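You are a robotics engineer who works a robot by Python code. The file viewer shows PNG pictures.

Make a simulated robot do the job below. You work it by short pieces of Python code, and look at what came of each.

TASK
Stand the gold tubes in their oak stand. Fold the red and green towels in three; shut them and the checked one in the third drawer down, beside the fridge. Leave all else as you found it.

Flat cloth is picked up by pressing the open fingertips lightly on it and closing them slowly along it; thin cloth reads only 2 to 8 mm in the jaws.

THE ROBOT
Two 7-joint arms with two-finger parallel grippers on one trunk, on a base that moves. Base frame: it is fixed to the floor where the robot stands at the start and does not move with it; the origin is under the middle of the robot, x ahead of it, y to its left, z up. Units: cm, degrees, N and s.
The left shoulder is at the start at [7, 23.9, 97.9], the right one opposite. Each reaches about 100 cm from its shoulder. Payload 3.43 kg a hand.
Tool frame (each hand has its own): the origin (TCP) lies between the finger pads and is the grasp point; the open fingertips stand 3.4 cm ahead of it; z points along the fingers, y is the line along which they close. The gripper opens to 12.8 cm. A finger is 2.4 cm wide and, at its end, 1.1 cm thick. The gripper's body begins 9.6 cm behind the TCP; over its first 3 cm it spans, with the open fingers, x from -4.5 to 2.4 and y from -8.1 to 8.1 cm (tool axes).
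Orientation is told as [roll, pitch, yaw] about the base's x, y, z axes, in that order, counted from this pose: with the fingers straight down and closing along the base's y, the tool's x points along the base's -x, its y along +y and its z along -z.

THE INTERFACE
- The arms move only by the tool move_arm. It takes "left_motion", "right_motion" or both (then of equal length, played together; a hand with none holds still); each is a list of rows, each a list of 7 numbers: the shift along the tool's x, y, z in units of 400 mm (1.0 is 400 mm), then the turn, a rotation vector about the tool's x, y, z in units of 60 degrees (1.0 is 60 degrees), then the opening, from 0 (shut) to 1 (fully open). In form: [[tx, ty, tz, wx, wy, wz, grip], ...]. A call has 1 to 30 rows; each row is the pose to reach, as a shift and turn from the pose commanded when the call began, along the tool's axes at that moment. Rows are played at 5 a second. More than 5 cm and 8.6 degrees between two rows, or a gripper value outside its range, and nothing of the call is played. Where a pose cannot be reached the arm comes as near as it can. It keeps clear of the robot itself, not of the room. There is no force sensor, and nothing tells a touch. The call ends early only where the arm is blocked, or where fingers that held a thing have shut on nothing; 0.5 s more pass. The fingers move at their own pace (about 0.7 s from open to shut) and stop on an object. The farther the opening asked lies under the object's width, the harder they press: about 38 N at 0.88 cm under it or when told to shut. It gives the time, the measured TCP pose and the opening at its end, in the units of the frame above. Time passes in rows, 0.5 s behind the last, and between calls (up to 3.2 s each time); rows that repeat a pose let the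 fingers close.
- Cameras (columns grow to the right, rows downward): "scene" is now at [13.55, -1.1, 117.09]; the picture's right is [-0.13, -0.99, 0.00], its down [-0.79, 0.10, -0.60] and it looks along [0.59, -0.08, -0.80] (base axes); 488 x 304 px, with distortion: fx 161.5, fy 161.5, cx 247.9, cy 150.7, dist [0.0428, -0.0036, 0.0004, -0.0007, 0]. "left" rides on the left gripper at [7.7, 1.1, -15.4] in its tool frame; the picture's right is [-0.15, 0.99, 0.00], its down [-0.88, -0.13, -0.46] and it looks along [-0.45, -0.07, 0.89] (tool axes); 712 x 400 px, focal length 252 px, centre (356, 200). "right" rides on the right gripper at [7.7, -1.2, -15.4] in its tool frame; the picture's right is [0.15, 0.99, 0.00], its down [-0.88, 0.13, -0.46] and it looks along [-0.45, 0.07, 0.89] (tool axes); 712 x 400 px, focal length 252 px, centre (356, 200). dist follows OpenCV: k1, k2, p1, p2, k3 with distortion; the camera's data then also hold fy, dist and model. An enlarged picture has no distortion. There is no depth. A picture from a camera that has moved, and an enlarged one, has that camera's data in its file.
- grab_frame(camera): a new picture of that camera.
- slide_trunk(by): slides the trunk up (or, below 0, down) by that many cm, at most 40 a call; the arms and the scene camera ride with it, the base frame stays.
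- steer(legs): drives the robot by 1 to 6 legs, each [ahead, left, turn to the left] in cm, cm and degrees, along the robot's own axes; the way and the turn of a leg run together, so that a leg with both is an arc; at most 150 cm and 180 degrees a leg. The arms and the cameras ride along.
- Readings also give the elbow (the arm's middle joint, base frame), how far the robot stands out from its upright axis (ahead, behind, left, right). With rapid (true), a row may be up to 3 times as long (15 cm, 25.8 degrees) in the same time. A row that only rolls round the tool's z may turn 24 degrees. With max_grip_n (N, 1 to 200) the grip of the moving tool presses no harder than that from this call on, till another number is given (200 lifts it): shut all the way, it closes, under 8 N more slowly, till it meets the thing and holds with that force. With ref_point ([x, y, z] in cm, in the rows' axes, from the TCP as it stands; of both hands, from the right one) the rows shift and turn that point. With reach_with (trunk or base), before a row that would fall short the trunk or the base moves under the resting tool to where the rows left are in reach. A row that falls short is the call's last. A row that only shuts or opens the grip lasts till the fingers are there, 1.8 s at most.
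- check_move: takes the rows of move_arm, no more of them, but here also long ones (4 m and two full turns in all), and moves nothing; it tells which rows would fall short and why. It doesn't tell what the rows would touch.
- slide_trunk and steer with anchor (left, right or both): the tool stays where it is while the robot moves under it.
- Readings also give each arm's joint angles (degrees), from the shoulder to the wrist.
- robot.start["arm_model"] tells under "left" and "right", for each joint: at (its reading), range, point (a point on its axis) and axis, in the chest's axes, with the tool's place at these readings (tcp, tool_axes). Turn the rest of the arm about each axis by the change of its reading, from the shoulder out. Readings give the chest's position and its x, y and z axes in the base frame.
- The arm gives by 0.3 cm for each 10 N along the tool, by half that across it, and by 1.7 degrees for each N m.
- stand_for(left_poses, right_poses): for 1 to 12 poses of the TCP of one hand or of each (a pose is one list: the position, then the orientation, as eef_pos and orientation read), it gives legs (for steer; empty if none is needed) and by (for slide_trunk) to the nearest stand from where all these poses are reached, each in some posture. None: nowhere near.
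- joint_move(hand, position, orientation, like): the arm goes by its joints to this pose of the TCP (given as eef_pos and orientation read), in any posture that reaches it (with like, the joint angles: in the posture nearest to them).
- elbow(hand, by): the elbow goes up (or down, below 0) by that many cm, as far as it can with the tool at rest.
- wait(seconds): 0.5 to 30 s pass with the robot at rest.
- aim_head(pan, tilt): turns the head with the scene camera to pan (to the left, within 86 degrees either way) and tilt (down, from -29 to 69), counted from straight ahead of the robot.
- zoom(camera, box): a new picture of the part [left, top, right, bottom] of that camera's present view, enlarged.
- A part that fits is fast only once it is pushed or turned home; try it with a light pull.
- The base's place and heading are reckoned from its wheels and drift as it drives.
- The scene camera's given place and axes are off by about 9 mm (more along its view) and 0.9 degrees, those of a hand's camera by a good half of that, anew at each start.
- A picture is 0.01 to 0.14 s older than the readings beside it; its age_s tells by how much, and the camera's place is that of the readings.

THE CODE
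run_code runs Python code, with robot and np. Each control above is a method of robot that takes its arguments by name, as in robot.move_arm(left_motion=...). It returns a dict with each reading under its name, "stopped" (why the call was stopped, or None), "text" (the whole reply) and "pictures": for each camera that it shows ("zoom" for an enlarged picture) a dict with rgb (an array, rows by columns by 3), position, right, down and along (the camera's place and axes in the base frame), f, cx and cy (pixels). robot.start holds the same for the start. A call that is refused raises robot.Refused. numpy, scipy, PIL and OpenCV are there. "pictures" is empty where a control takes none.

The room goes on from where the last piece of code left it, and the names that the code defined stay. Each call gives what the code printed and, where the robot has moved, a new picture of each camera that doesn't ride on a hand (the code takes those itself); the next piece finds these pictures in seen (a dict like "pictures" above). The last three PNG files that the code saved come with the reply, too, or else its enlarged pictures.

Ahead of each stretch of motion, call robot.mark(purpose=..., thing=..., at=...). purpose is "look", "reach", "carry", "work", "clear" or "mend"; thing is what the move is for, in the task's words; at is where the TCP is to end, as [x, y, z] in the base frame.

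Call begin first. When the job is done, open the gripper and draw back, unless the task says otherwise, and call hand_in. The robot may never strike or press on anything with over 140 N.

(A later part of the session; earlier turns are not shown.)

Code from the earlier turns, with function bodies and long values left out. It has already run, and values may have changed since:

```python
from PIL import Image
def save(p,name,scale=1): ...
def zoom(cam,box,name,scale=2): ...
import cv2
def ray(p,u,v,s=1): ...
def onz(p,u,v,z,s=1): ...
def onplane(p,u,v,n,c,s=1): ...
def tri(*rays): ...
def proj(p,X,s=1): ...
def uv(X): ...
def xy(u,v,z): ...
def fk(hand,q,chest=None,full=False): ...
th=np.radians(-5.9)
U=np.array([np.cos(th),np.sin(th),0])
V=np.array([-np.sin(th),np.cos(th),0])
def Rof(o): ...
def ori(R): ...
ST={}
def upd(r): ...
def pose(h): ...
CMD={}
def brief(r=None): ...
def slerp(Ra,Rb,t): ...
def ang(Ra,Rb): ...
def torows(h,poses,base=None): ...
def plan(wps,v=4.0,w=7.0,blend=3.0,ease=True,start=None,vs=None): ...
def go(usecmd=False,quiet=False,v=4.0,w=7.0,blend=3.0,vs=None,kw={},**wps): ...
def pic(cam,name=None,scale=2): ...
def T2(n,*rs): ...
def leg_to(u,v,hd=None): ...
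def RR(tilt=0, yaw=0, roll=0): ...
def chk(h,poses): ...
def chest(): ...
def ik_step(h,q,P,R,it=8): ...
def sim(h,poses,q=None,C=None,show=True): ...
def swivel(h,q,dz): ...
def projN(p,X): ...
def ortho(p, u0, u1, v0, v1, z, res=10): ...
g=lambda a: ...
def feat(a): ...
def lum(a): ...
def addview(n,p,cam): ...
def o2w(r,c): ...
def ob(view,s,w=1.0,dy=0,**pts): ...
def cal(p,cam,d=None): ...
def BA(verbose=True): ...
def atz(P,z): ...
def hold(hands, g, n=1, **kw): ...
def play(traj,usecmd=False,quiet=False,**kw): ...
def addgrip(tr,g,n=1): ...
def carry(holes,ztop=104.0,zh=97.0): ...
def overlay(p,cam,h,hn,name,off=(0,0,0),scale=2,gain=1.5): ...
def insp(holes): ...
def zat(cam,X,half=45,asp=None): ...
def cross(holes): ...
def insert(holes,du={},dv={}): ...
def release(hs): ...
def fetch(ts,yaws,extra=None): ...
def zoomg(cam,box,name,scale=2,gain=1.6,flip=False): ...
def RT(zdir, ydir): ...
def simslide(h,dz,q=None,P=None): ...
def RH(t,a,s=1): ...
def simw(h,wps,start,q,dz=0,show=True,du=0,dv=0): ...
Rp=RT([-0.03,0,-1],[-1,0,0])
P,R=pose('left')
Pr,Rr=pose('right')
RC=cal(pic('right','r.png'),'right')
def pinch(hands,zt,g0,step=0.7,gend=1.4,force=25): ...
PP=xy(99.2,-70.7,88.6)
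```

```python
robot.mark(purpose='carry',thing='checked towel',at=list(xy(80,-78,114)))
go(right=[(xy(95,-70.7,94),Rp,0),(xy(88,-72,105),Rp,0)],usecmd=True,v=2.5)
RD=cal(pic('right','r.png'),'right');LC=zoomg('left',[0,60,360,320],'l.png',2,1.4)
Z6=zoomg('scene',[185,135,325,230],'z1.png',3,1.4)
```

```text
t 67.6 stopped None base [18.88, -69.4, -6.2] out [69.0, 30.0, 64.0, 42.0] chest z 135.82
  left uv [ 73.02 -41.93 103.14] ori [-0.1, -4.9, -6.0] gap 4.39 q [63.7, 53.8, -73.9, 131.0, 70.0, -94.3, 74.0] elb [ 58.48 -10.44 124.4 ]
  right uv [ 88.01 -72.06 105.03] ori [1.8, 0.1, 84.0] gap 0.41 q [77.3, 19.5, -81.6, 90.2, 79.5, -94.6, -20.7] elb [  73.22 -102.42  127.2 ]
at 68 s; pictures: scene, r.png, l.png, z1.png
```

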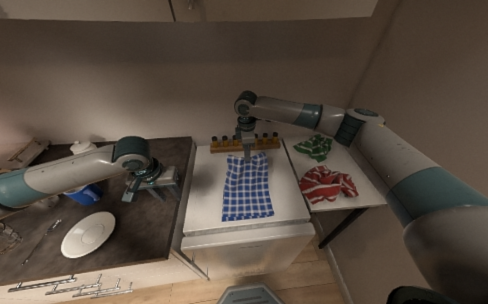

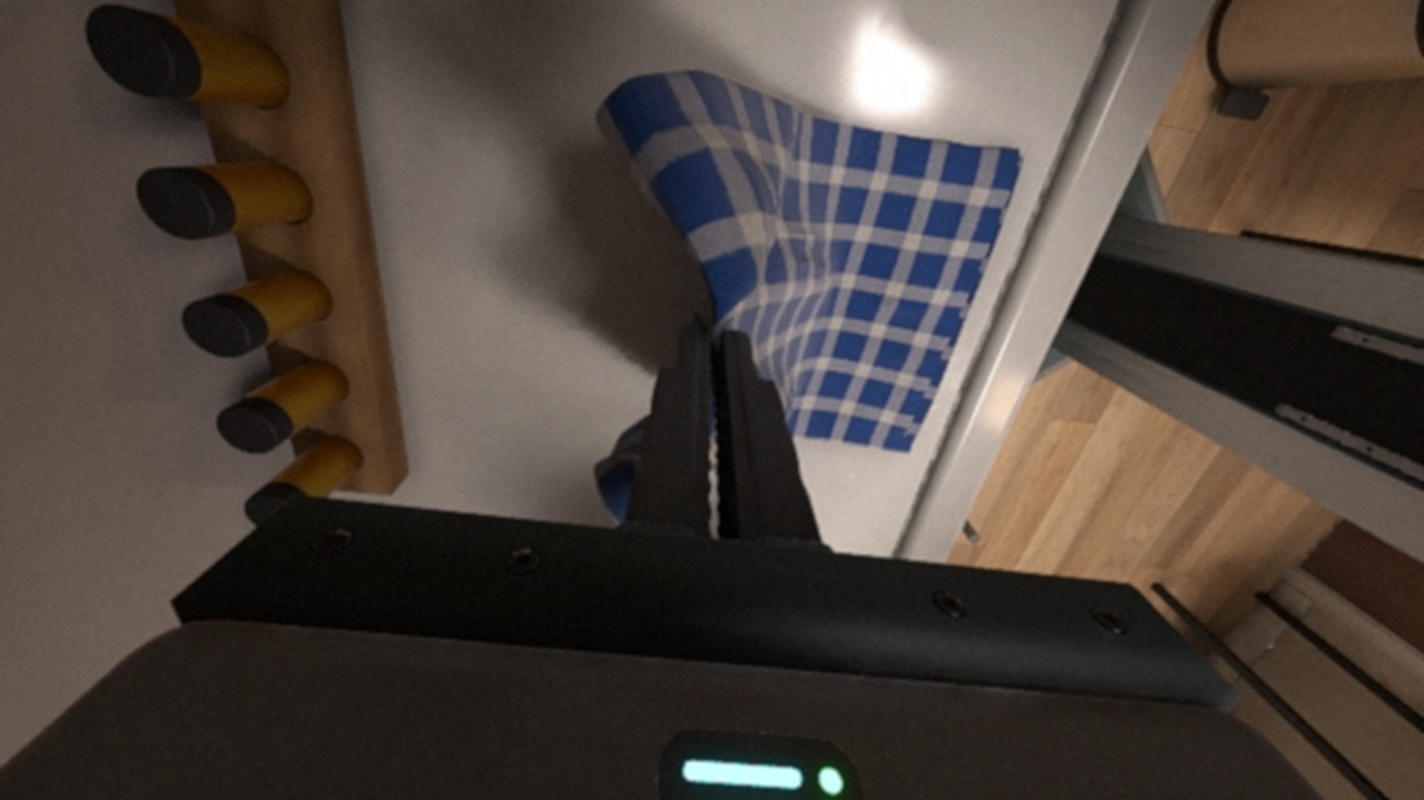

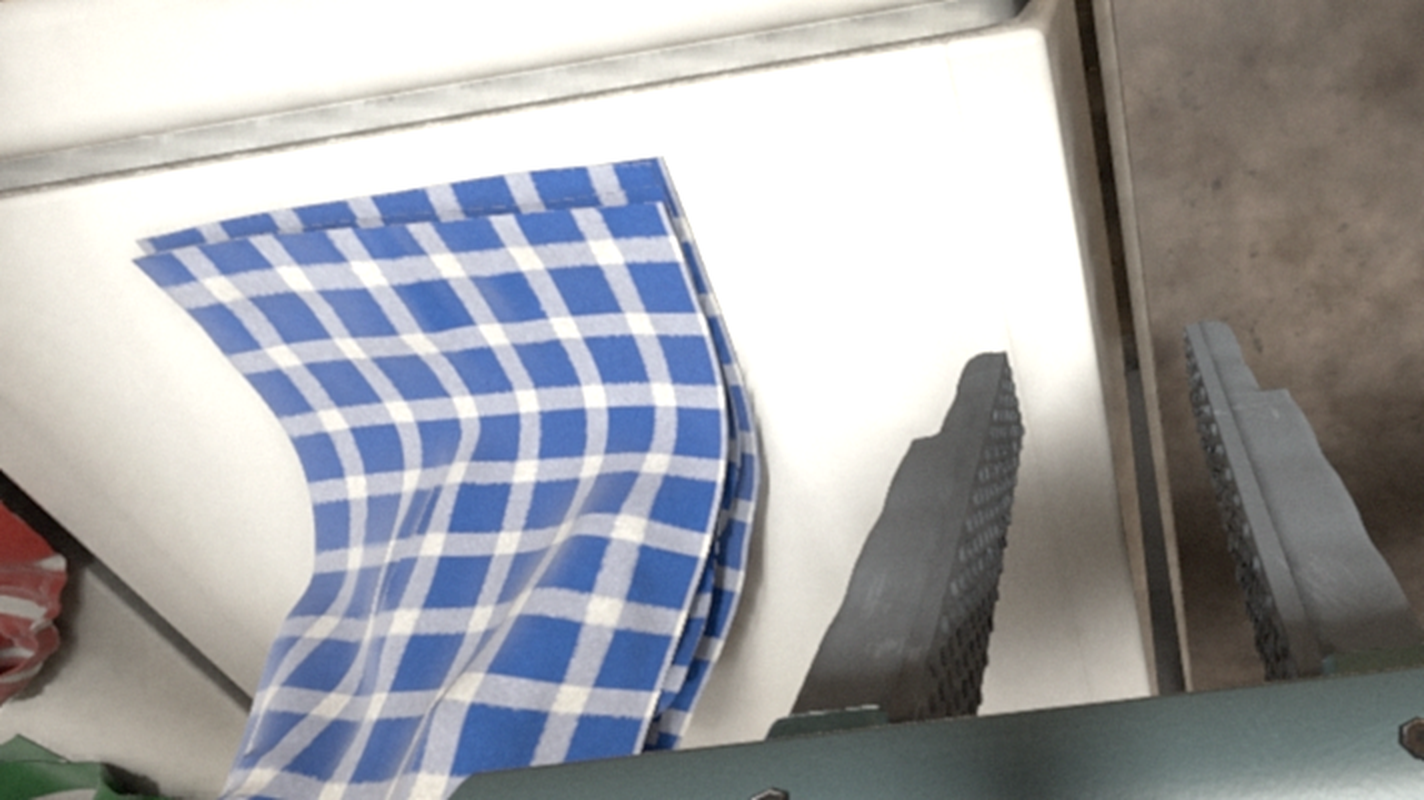

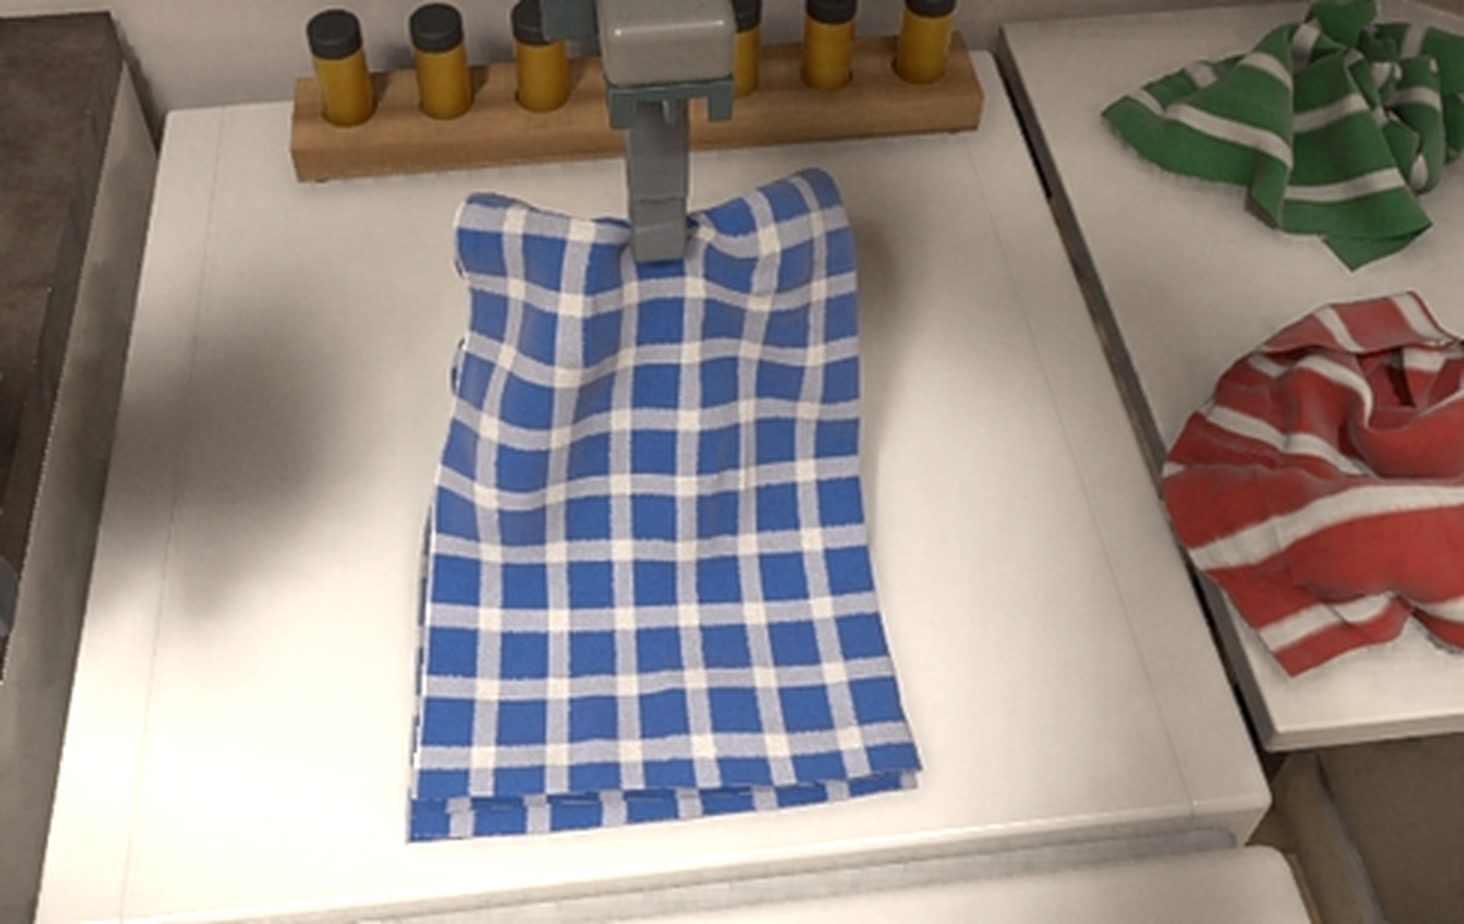

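```python
for p in((1157,587),(1260,597),(1290,570),(1340,520),(1424,560),(1240,105),(1424,230),(1215,60),(1424,130)): print(p,uv(onz(RD,*p,0,2)))
q,tt=simw('right',[(xy(78,-78,118),Rp,0)],(*pose('right'),0),ST['right_joint angles'])
go(right=[(xy(78,-78,118),Rp,0)],v=2.5)
RD=cal(pic('right','r.png'),'right')
Z6=zoomg('scene',[175,105,345,230],'z1.png',3,1.4)
```

```text
(1157, 587) [-87.65  34.93   0.  ]
(1260, 597) [-128.61   35.65    0.  ]
(1290, 570) [-130.74   22.25    0.  ]
(1340, 520) [-132.44   -0.18    0.  ]
(1424, 560) [-176.12   12.7     0.  ]
(1240, 105) [ -25.37 -102.46    0.  ]
(1424, 230) [-87.09 -85.14   0.  ]
(1215, 60) [ -15.05 -109.04    0.  ]
(1424, 130) [ -69.84 -104.1     0.  ]
 qend [  85.   30.  -74.  114.   93. -104.   -7.] min [  78.   21.  -81.   93.   81. -104.  -20.] max [ 85.  30. -74. 114.  93. -96.  -7.] 
   elb end [  71. -110.  133.] min [  71. -110.  128.] max [  73. -103.  133.] wr [ 79. -78. 142.] err 0.0 maxstep 6.0
t 69.9 stopped None base [18.88, -69.4, -6.2] out [59.0, 30.0, 64.0, 50.0] chest z 135.42
  left uv [ 73.02 -42.   103.12] ori [-0.1, -4.9, -6.0] gap 4.39 q [64.1, 53.8, -73.7, 131.1, 70.5, -94.6, 74.1] elb [ 58.59 -10.53 124.1 ]
  right uv [ 77.99 -78.07 117.95] ori [1.8, 0.1, 84.0] gap 0.41 q [88.9, 31.1, -78.3, 114.3, 95.4, -100.8, -6.4] elb [  71.03 -110.48  135.4 ]
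at 71 s; pictures: scene, r.png, z1.png
```

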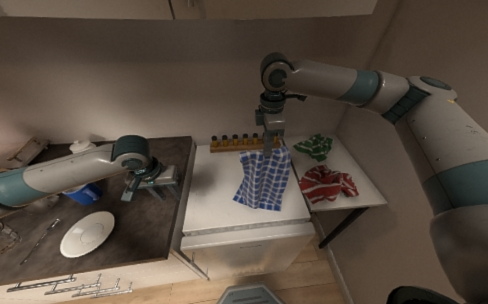

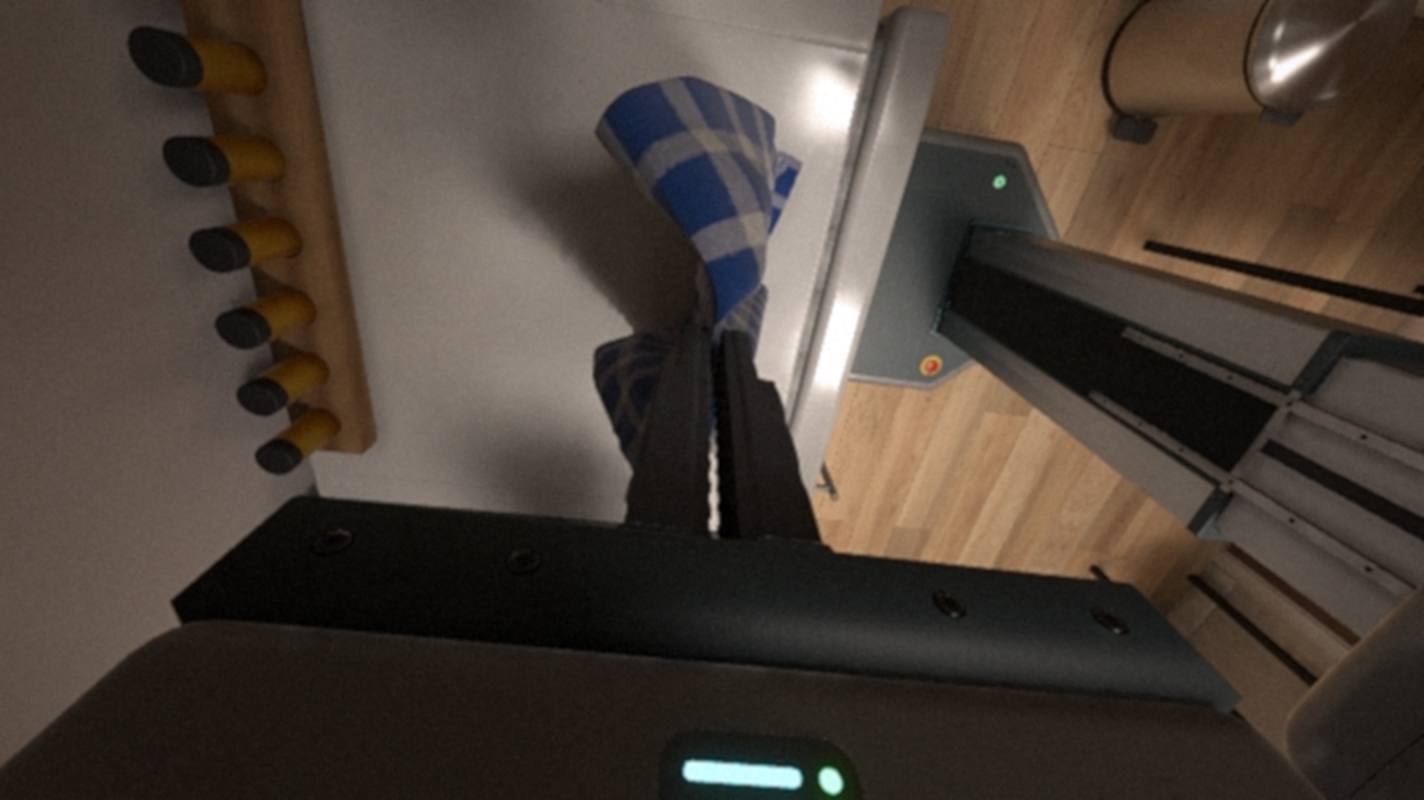

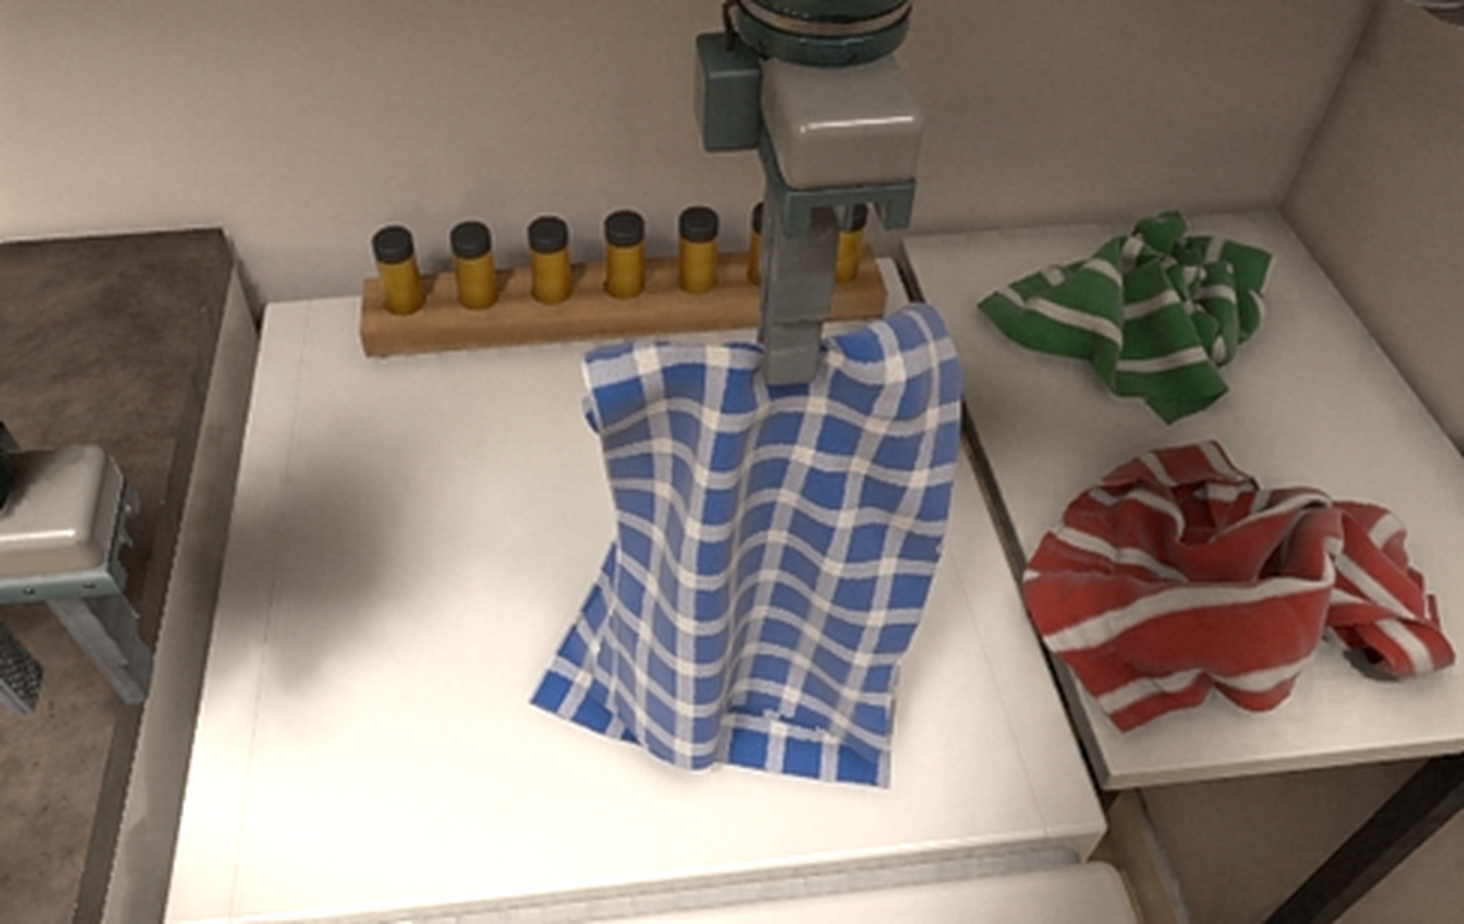

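```python
for p in((1145,245),(1415,290),(1093,569),(1192,578),(1135,128)): print(p,uv(onz(RD,*p,0,2)))
for p in((972,226),(936,327),(1020,145),(1058,235),(930,388),(975,365),(922,130),(850,378)): print('base',p,uv(onz(RD,*p,26,2)))
zoomg('right',[540,20,712,200],'z1.png',2,1.6);
print(uv(onplane(RD,1424,304,U,-52,2)),uv(onplane(RD,1424,304,V,-65,2)))
```

```text
(1145, 245) [-42.45 -77.76   0.  ]
(1415, 290) [-126.89  -76.9     0.  ]
(1093, 569) [-86.72  34.97   0.  ]
(1192, 578) [-128.14   35.26    0.  ]
(1135, 128) [ -25.18 -102.85    0.  ]
base (972, 226) [ 20.02 -77.83  26.  ]
base (936, 327) [ 19.91 -55.74  26.  ]
base (1020, 145) [ 16.35 -93.5   26.  ]
base (1058, 235) [  1.1  -78.63  26.  ]
base (930, 388) [ 16.01 -40.71  26.  ]
base (975, 365) [  7.34 -47.9   26.  ]
base (922, 130) [ 36.28 -93.22  26.  ]
base (850, 378) [ 36.07 -40.84  26.  ]
[-52.   -78.15  50.8 ] [-286.1  -65.   -96.3]
at 71 s; pictures: z1.png
```

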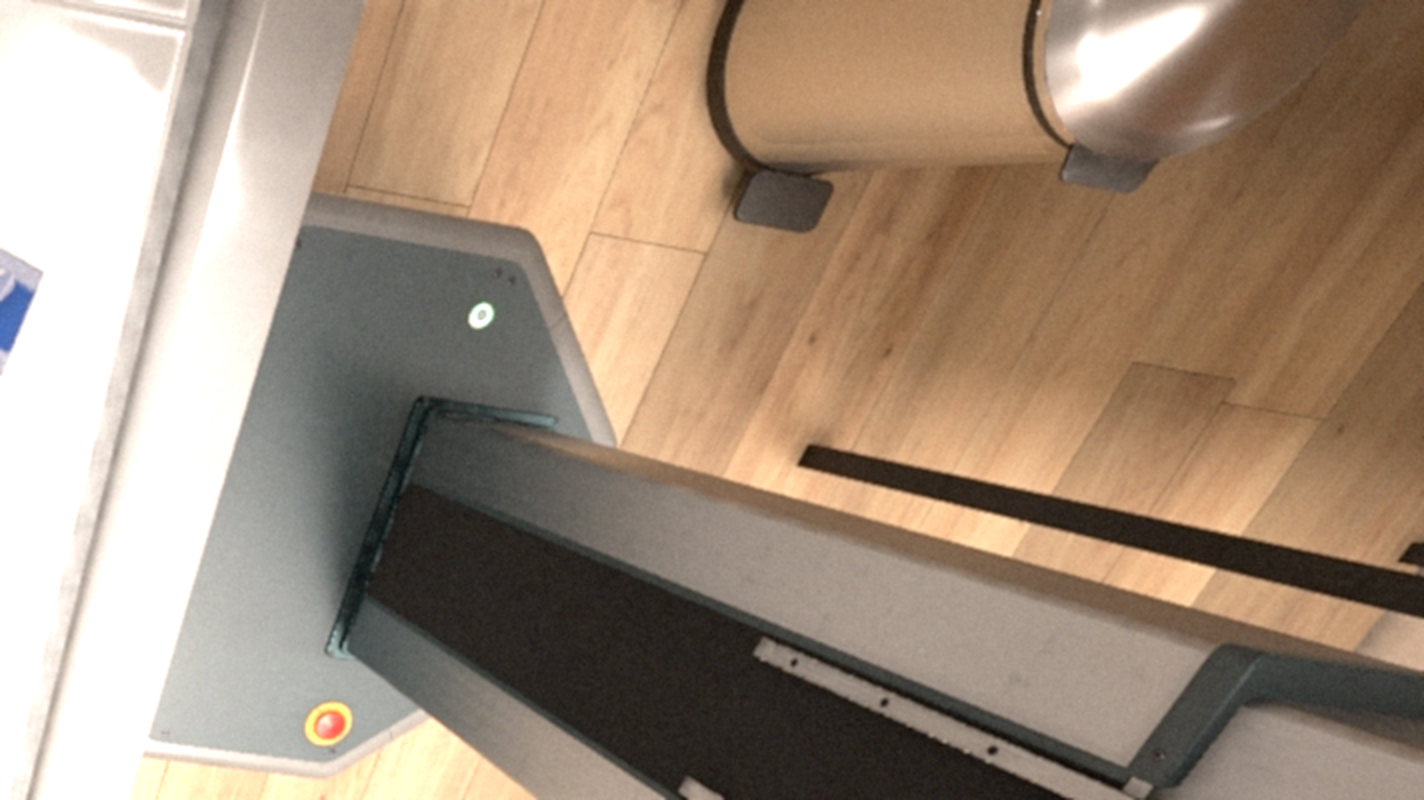

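```python
robot.mark(purpose='carry',thing='checked towel',at=list(xy(48,-27,118)))
def legs_to(pts,hd=None):
    keep=list(ST['robot x, y, heading']); L=[]
    for u,v in pts:
        L.append(leg_to(u,v,hd)); p=xy(u,v,0); ST['robot x, y, heading']=[p[0],p[1],np.degrees(th) if hd is None else hd]
    ST['robot x, y, heading']=keep; return L
Ls=legs_to([(-4,-55),(-4,-16)]);print(Ls)
r=upd(robot.steer(legs=Ls)); CMD.clear(); print(r['stopped'])
upd(robot.aim_head(pan=8,tilt=58)); brief()
S7=cal(pic('scene','s.png',3),'scene'); L7=cal(pic('left','l.png'),'left')
```

```text
[[-29.945378770204723, 12.013310666081976, 0.2999999999999998], [-1.7763568394002505e-15, 39.00000000000001, 0.0]]
None
t 76.5 stopped None base [-4.81, -15.64, -5.8] out [59.0, 30.0, 64.0, 50.0] chest z 135.42
  left uv [ 44.01   9.32 103.12] ori [-0.1, -4.9, -5.7] gap 4.39 q [64.1, 53.8, -73.7, 131.2, 70.5, -94.6, 74.1] elb [ 29.47  40.74 124.1 ]
  right uv [ 49.13 -26.68 117.98] ori [1.8, 0.1, 84.3] gap 0.41 q [89.0, 31.0, -78.3, 114.3, 95.4, -100.8, -6.4] elb [ 42.31 -59.16 135.4 ]
at 77 s; pictures: scene, s.png, l.png
```

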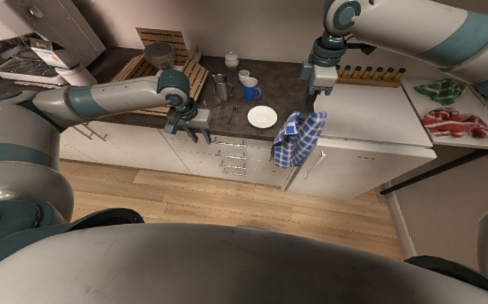

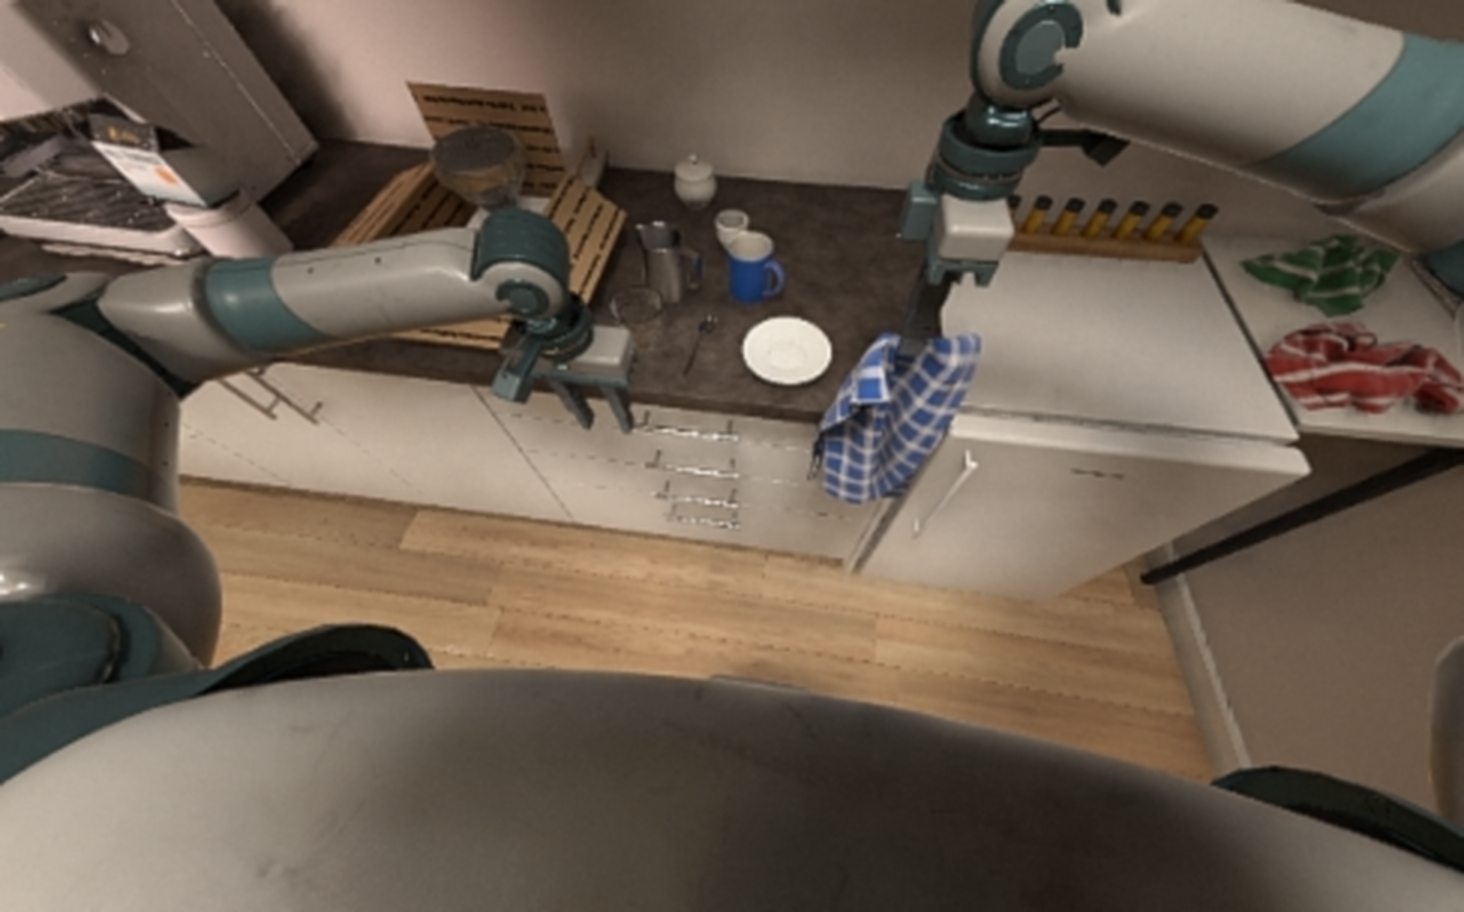

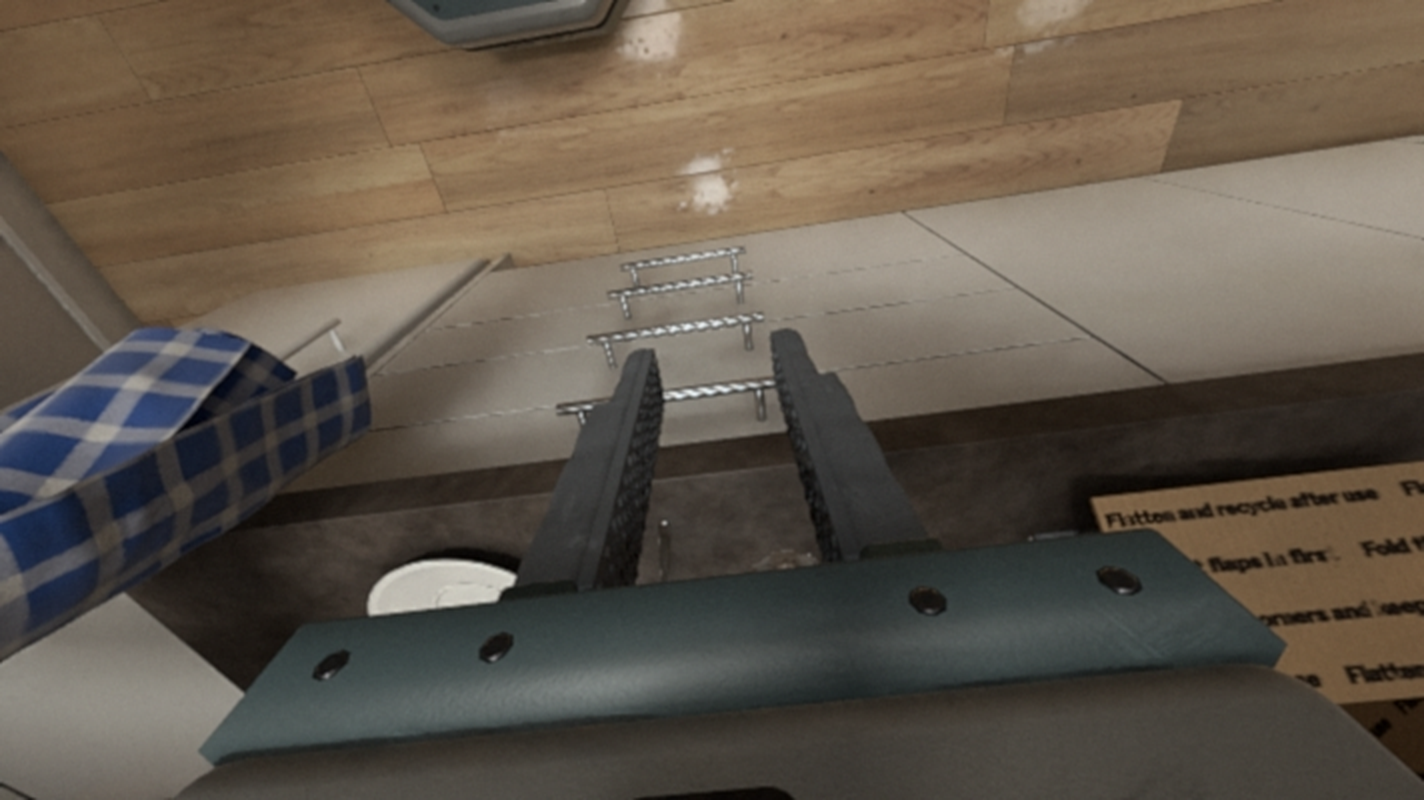

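```python
Z7=zoomg('scene',[255,100,345,175],'z1.png',3,1.5)
L7z=zoomg('left',[260,110,420,220],'z2.png',2,1.2)
R7=cal(pic('right','r.png'),'right')
```

```text
at 79 s; pictures: z1.png, z2.png, r.png
```

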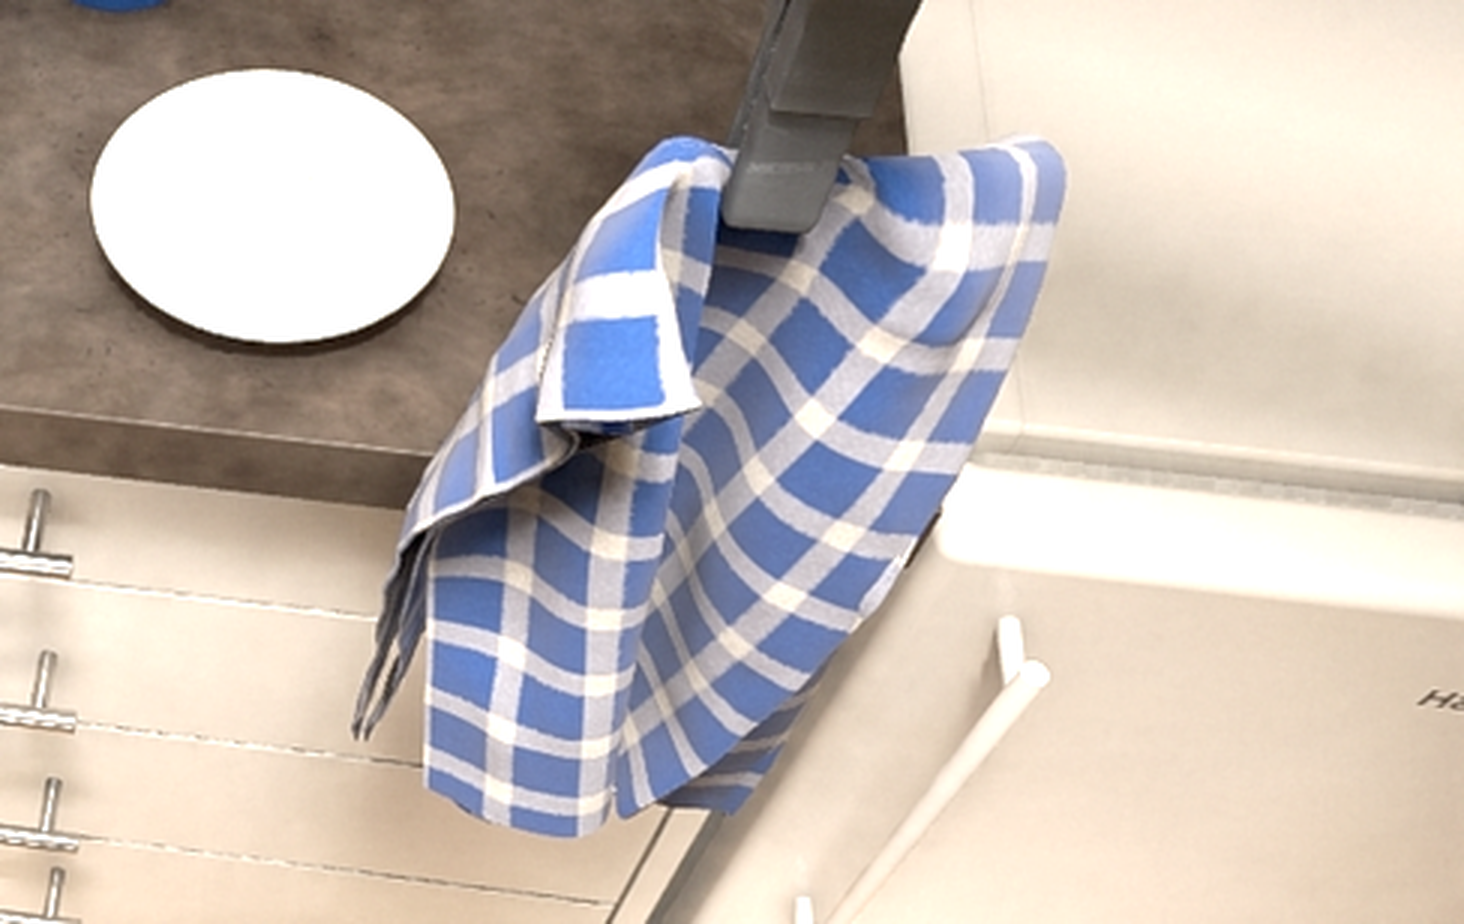

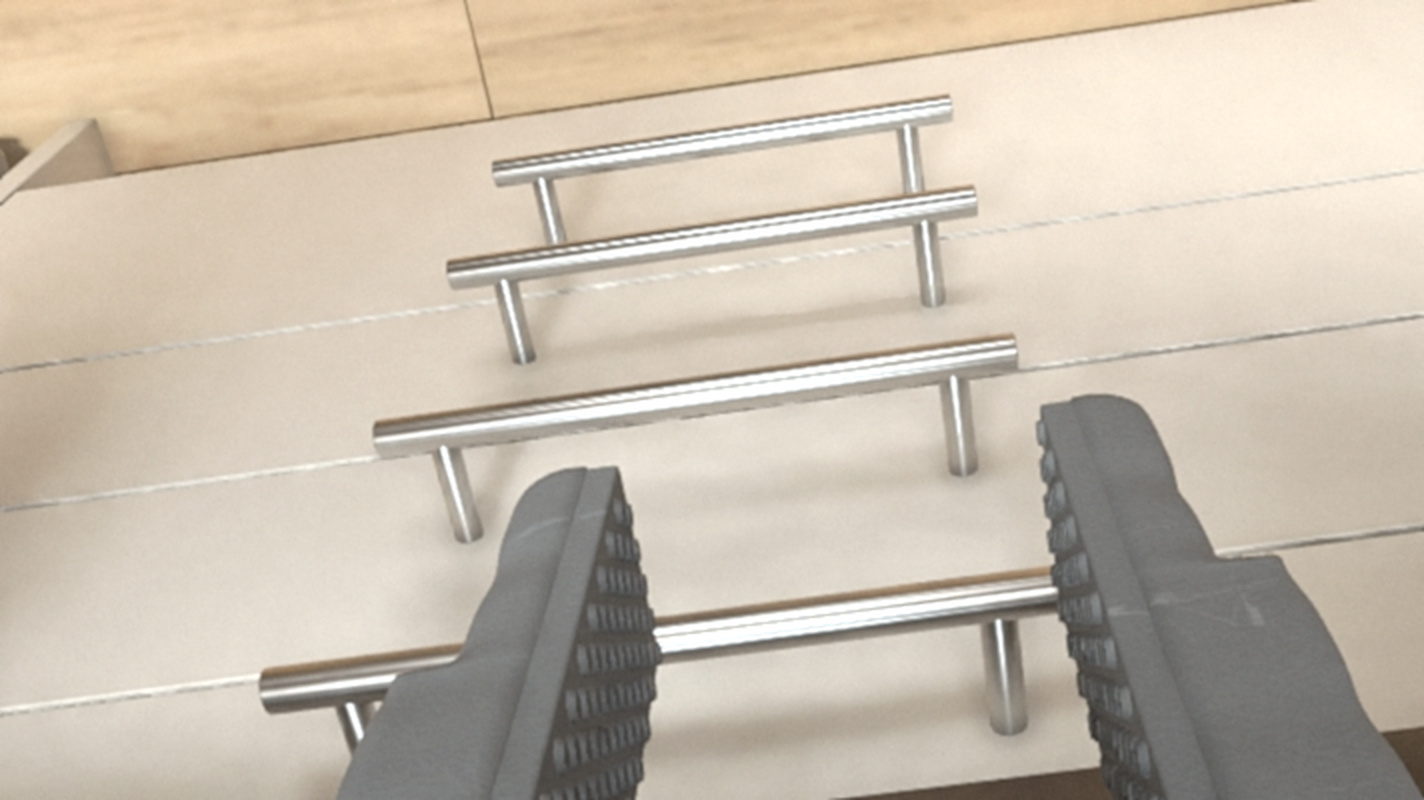

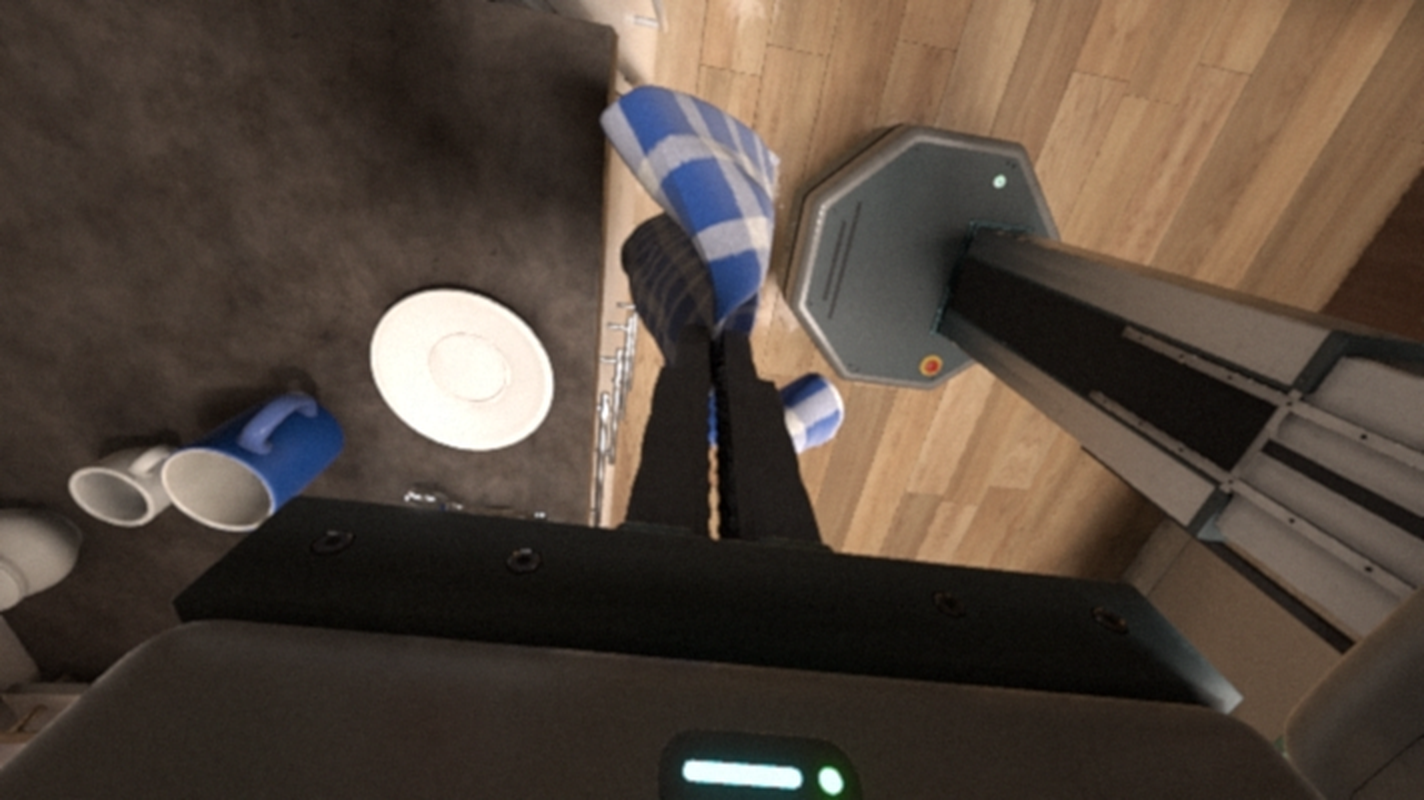

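```python
a=uv(onz(L7z,448,274,51.3,2));b=uv(onz(L7z,976,200,51.3,2));f=uv(onz(L7z,523,357,51.3,2));print(a,b,f,uv(onz(L7z,933,301,51.3,2)))
for p in((700,272),(700,410),(500,643),(700,90)): print(uv(onplane(L7z,*p,U,f[0],2)))
print(uv(onplane(L7,1085,338,U,f[0],2)),uv(onplane(L7,372,374,U,f[0],2)),'base',uv([*ST['robot x, y, heading'][:2],0]))
HC=(a+b)/2
Rh=RH(55,-12); H=xy(*HC)+V*2-Rh[:,2]*1.2; kw=dict(dz=-20)
P,R=pose('left')
q2,tt=simw('left',[(H-Rh[:,2]*9,Rh,.35),(H,Rh,.35)],(P+[0,0,-20],R,.35),ST['left_joint angles'],**kw)
q2,tt=simw('left',[(H-U*37,Rh,.35)],(H,Rh,.35),q2,**kw)
P,R=pose('right')
q2,tt=simw('right',[(xy(42,-26,96),Rp,0)],(P+[0,0,-20],R,0),ST['right_joint angles'],**kw)
```

```text
[57.13 -6.34 51.3 ] [57.26 13.6  51.3 ] [60.81 -4.33 51.3 ] [60.92 11.58 51.3 ]
[60.81  2.31 44.71]
[60.81  2.91 58.61]
[60.81 -2.27 72.84]
[60.81  1.07 16.06]
[60.81 43.79 73.52] [ 60.81 -38.11  58.26] base [ -3.18 -16.05   0.  ]
 qend [  46.   38. -110.   87.  -35.  -46.   38.] min [  46.   38. -112.   87.  -35.  -94.   32.] max [ 63.  53. -75. 133.  67. -46.  72.] 
   elb end [29. 32. 90.] min [26. 32. 90.] max [ 30.  41. 104.] wr [37. 11. 65.] err 0.0 maxstep 7.0
 qend [  17.   45. -120.  109.  -62.  -81.   37.] min [  17.   39. -120.   90.  -62.  -81.   36.] max [  44.   46. -110.  109.  -36.  -49.   37.] 
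   elb end [12. 36. 84.] min [12. 33. 84.] max [28. 37. 90.] wr [ 0. 11. 65.] err 0.0 maxstep 4.0
 qend [ 87.  31. -79. 126.  95. -99.   5.] min [  87.   31.  -79.  116.   95. -100.   -5.] max [ 88.  32. -78. 126.  95. -99.   5.] 
   elb end [ 42. -59. 114.] min [ 42. -59. 114.] max [ 42. -59. 115.] wr [ 43. -26. 120.] err 0.0 maxstep 4.0
at 79 s; pictures: none, as the robot has not moved
```

```python
Rh=RH(60,-10); H=xy(57.2,4.5,51.3)-Rh[:,2]*1.6
robot.mark(purpose='reach',thing='third drawer',at=list(H))
upd(robot.slide_trunk(by=-20)); CMD.clear()
go(left=[(H-Rh[:,2]*6,Rh,.25)],right=[(xy(42,-26,97),Rp,0)])
L8=cal(pic('left','l.png'),'left')
im=np.array(Image.open('l.png'))
for v in np.linspace(-6.3,13.6,21): cv2.circle(im,tuple(int(x) for x in proj(L8,xy(57.2,v,51.3),2)),2,(255,0,0),-1)
Image.fromarray(im).save('l.png')
```

```text
t 86.8 stopped None base [-4.81, -15.64, -5.8] out [58.0, 30.0, 58.0, 50.0] chest z 115.42
  left uv [50.78  5.96 54.97] ori [60.3, -5.0, -104.7] gap 3.19 q [46.5, 40.8, -117.5, 98.3, -39.1, -61.9, 38.8] elb [27.87 33.84 90.7 ]
  right uv [ 42.05 -25.87  96.93] ori [1.8, 0.1, 84.3] gap 0.41 q [88.0, 31.0, -78.2, 126.4, 96.7, -99.6, 5.7] elb [ 42.31 -59.16 114.8 ]
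at 87 s; pictures: scene, l.png
```

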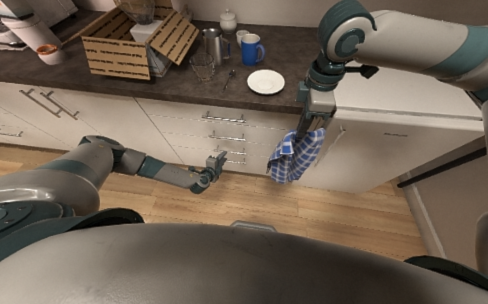

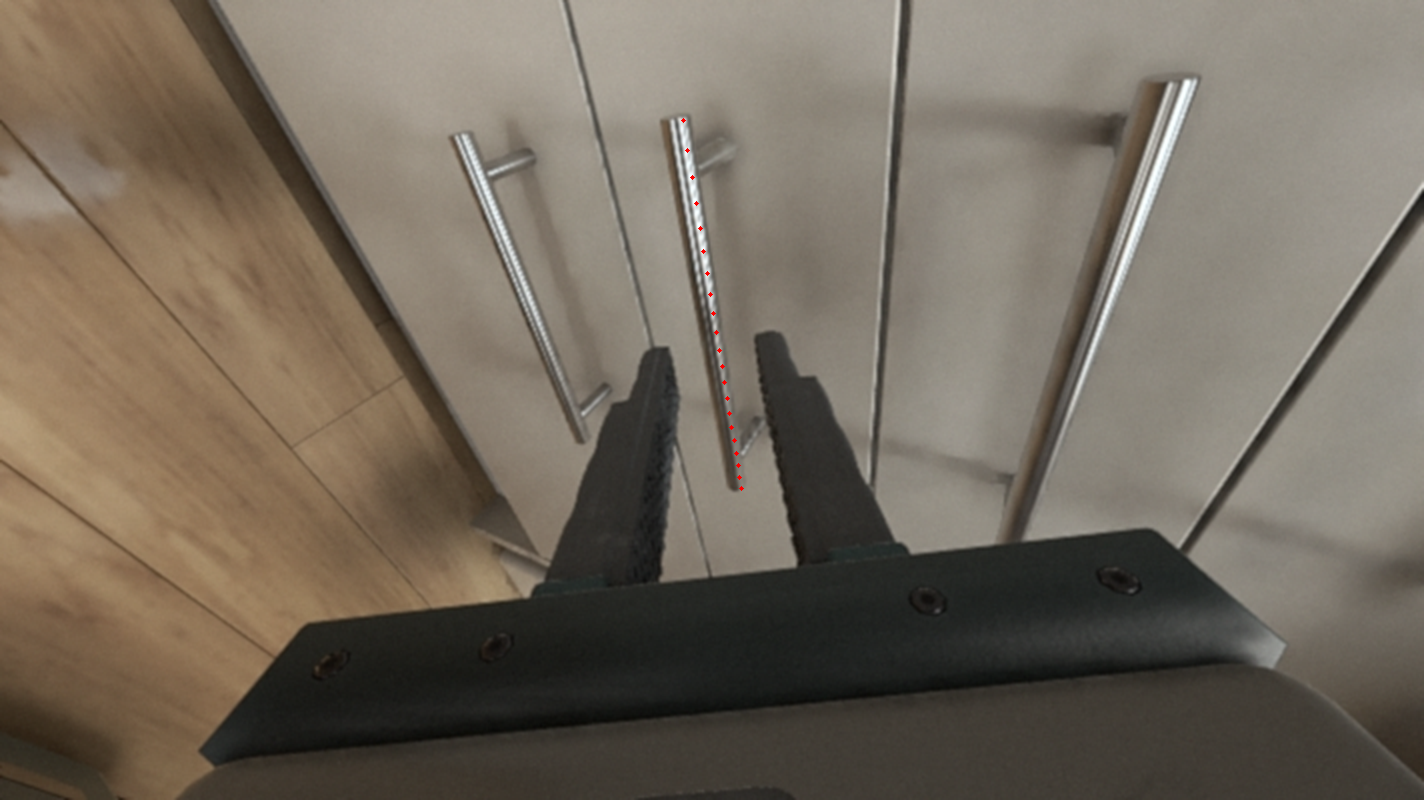

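```python
H=xy(57.25,4.5,51.05)-Rh[:,2]*1.6
tr=plan(dict(left=[(H,Rh,.25)]),v=2); play(addgrip(tr,0.0),max_grip_n=200)
if 0.7<ST['left_finger_gap']<1.6:
    robot.mark(purpose='work',thing='third drawer',at=list(H-U*33))
    go(left=[(H-U*3,Rh,0),(H-U*33,Rh,0)],usecmd=True,vs=[1.0,2.2])
S8=cal(pic('scene','s.png',3),'scene'); L8=cal(pic('left','l.png'),'left')
```

```text
t 89.3 stopped None base [-4.81, -15.64, -5.8] out [63.0, 30.0, 55.0, 50.0] chest z 115.48
  left uv [55.88  4.82 51.8 ] ori [60.2, -5.0, -104.4] gap 1.15 q [46.7, 35.0, -116.0, 86.1, -38.0, -55.7, 42.6] elb [29.75 30.22 89.2 ]
  right uv [ 42.06 -25.87  96.92] ori [1.8, 0.1, 84.3] gap 0.41 q [87.9, 31.0, -78.2, 126.4, 96.6, -99.6, 5.7] elb [ 42.31 -59.16 114.8 ]
t 93.3 stopped None base [-4.81, -15.64, -5.8] out [53.0, 30.0, 58.0, 50.0] chest z 115.44
  left uv [23.06  4.95 51.78] ori [60.5, -4.6, -104.1] gap 1.15 q [21.7, 40.1, -124.0, 105.4, -59.2, -88.1, 38.0] elb [15.02 33.62 82.7 ]
  right uv [ 42.05 -25.8   96.88] ori [1.8, 0.1, 84.3] gap 0.41 q [87.9, 31.0, -78.3, 126.2, 96.5, -99.6, 5.6] elb [ 42.31 -59.16 114.7 ]
at 93 s; pictures: scene, s.png, l.png
```

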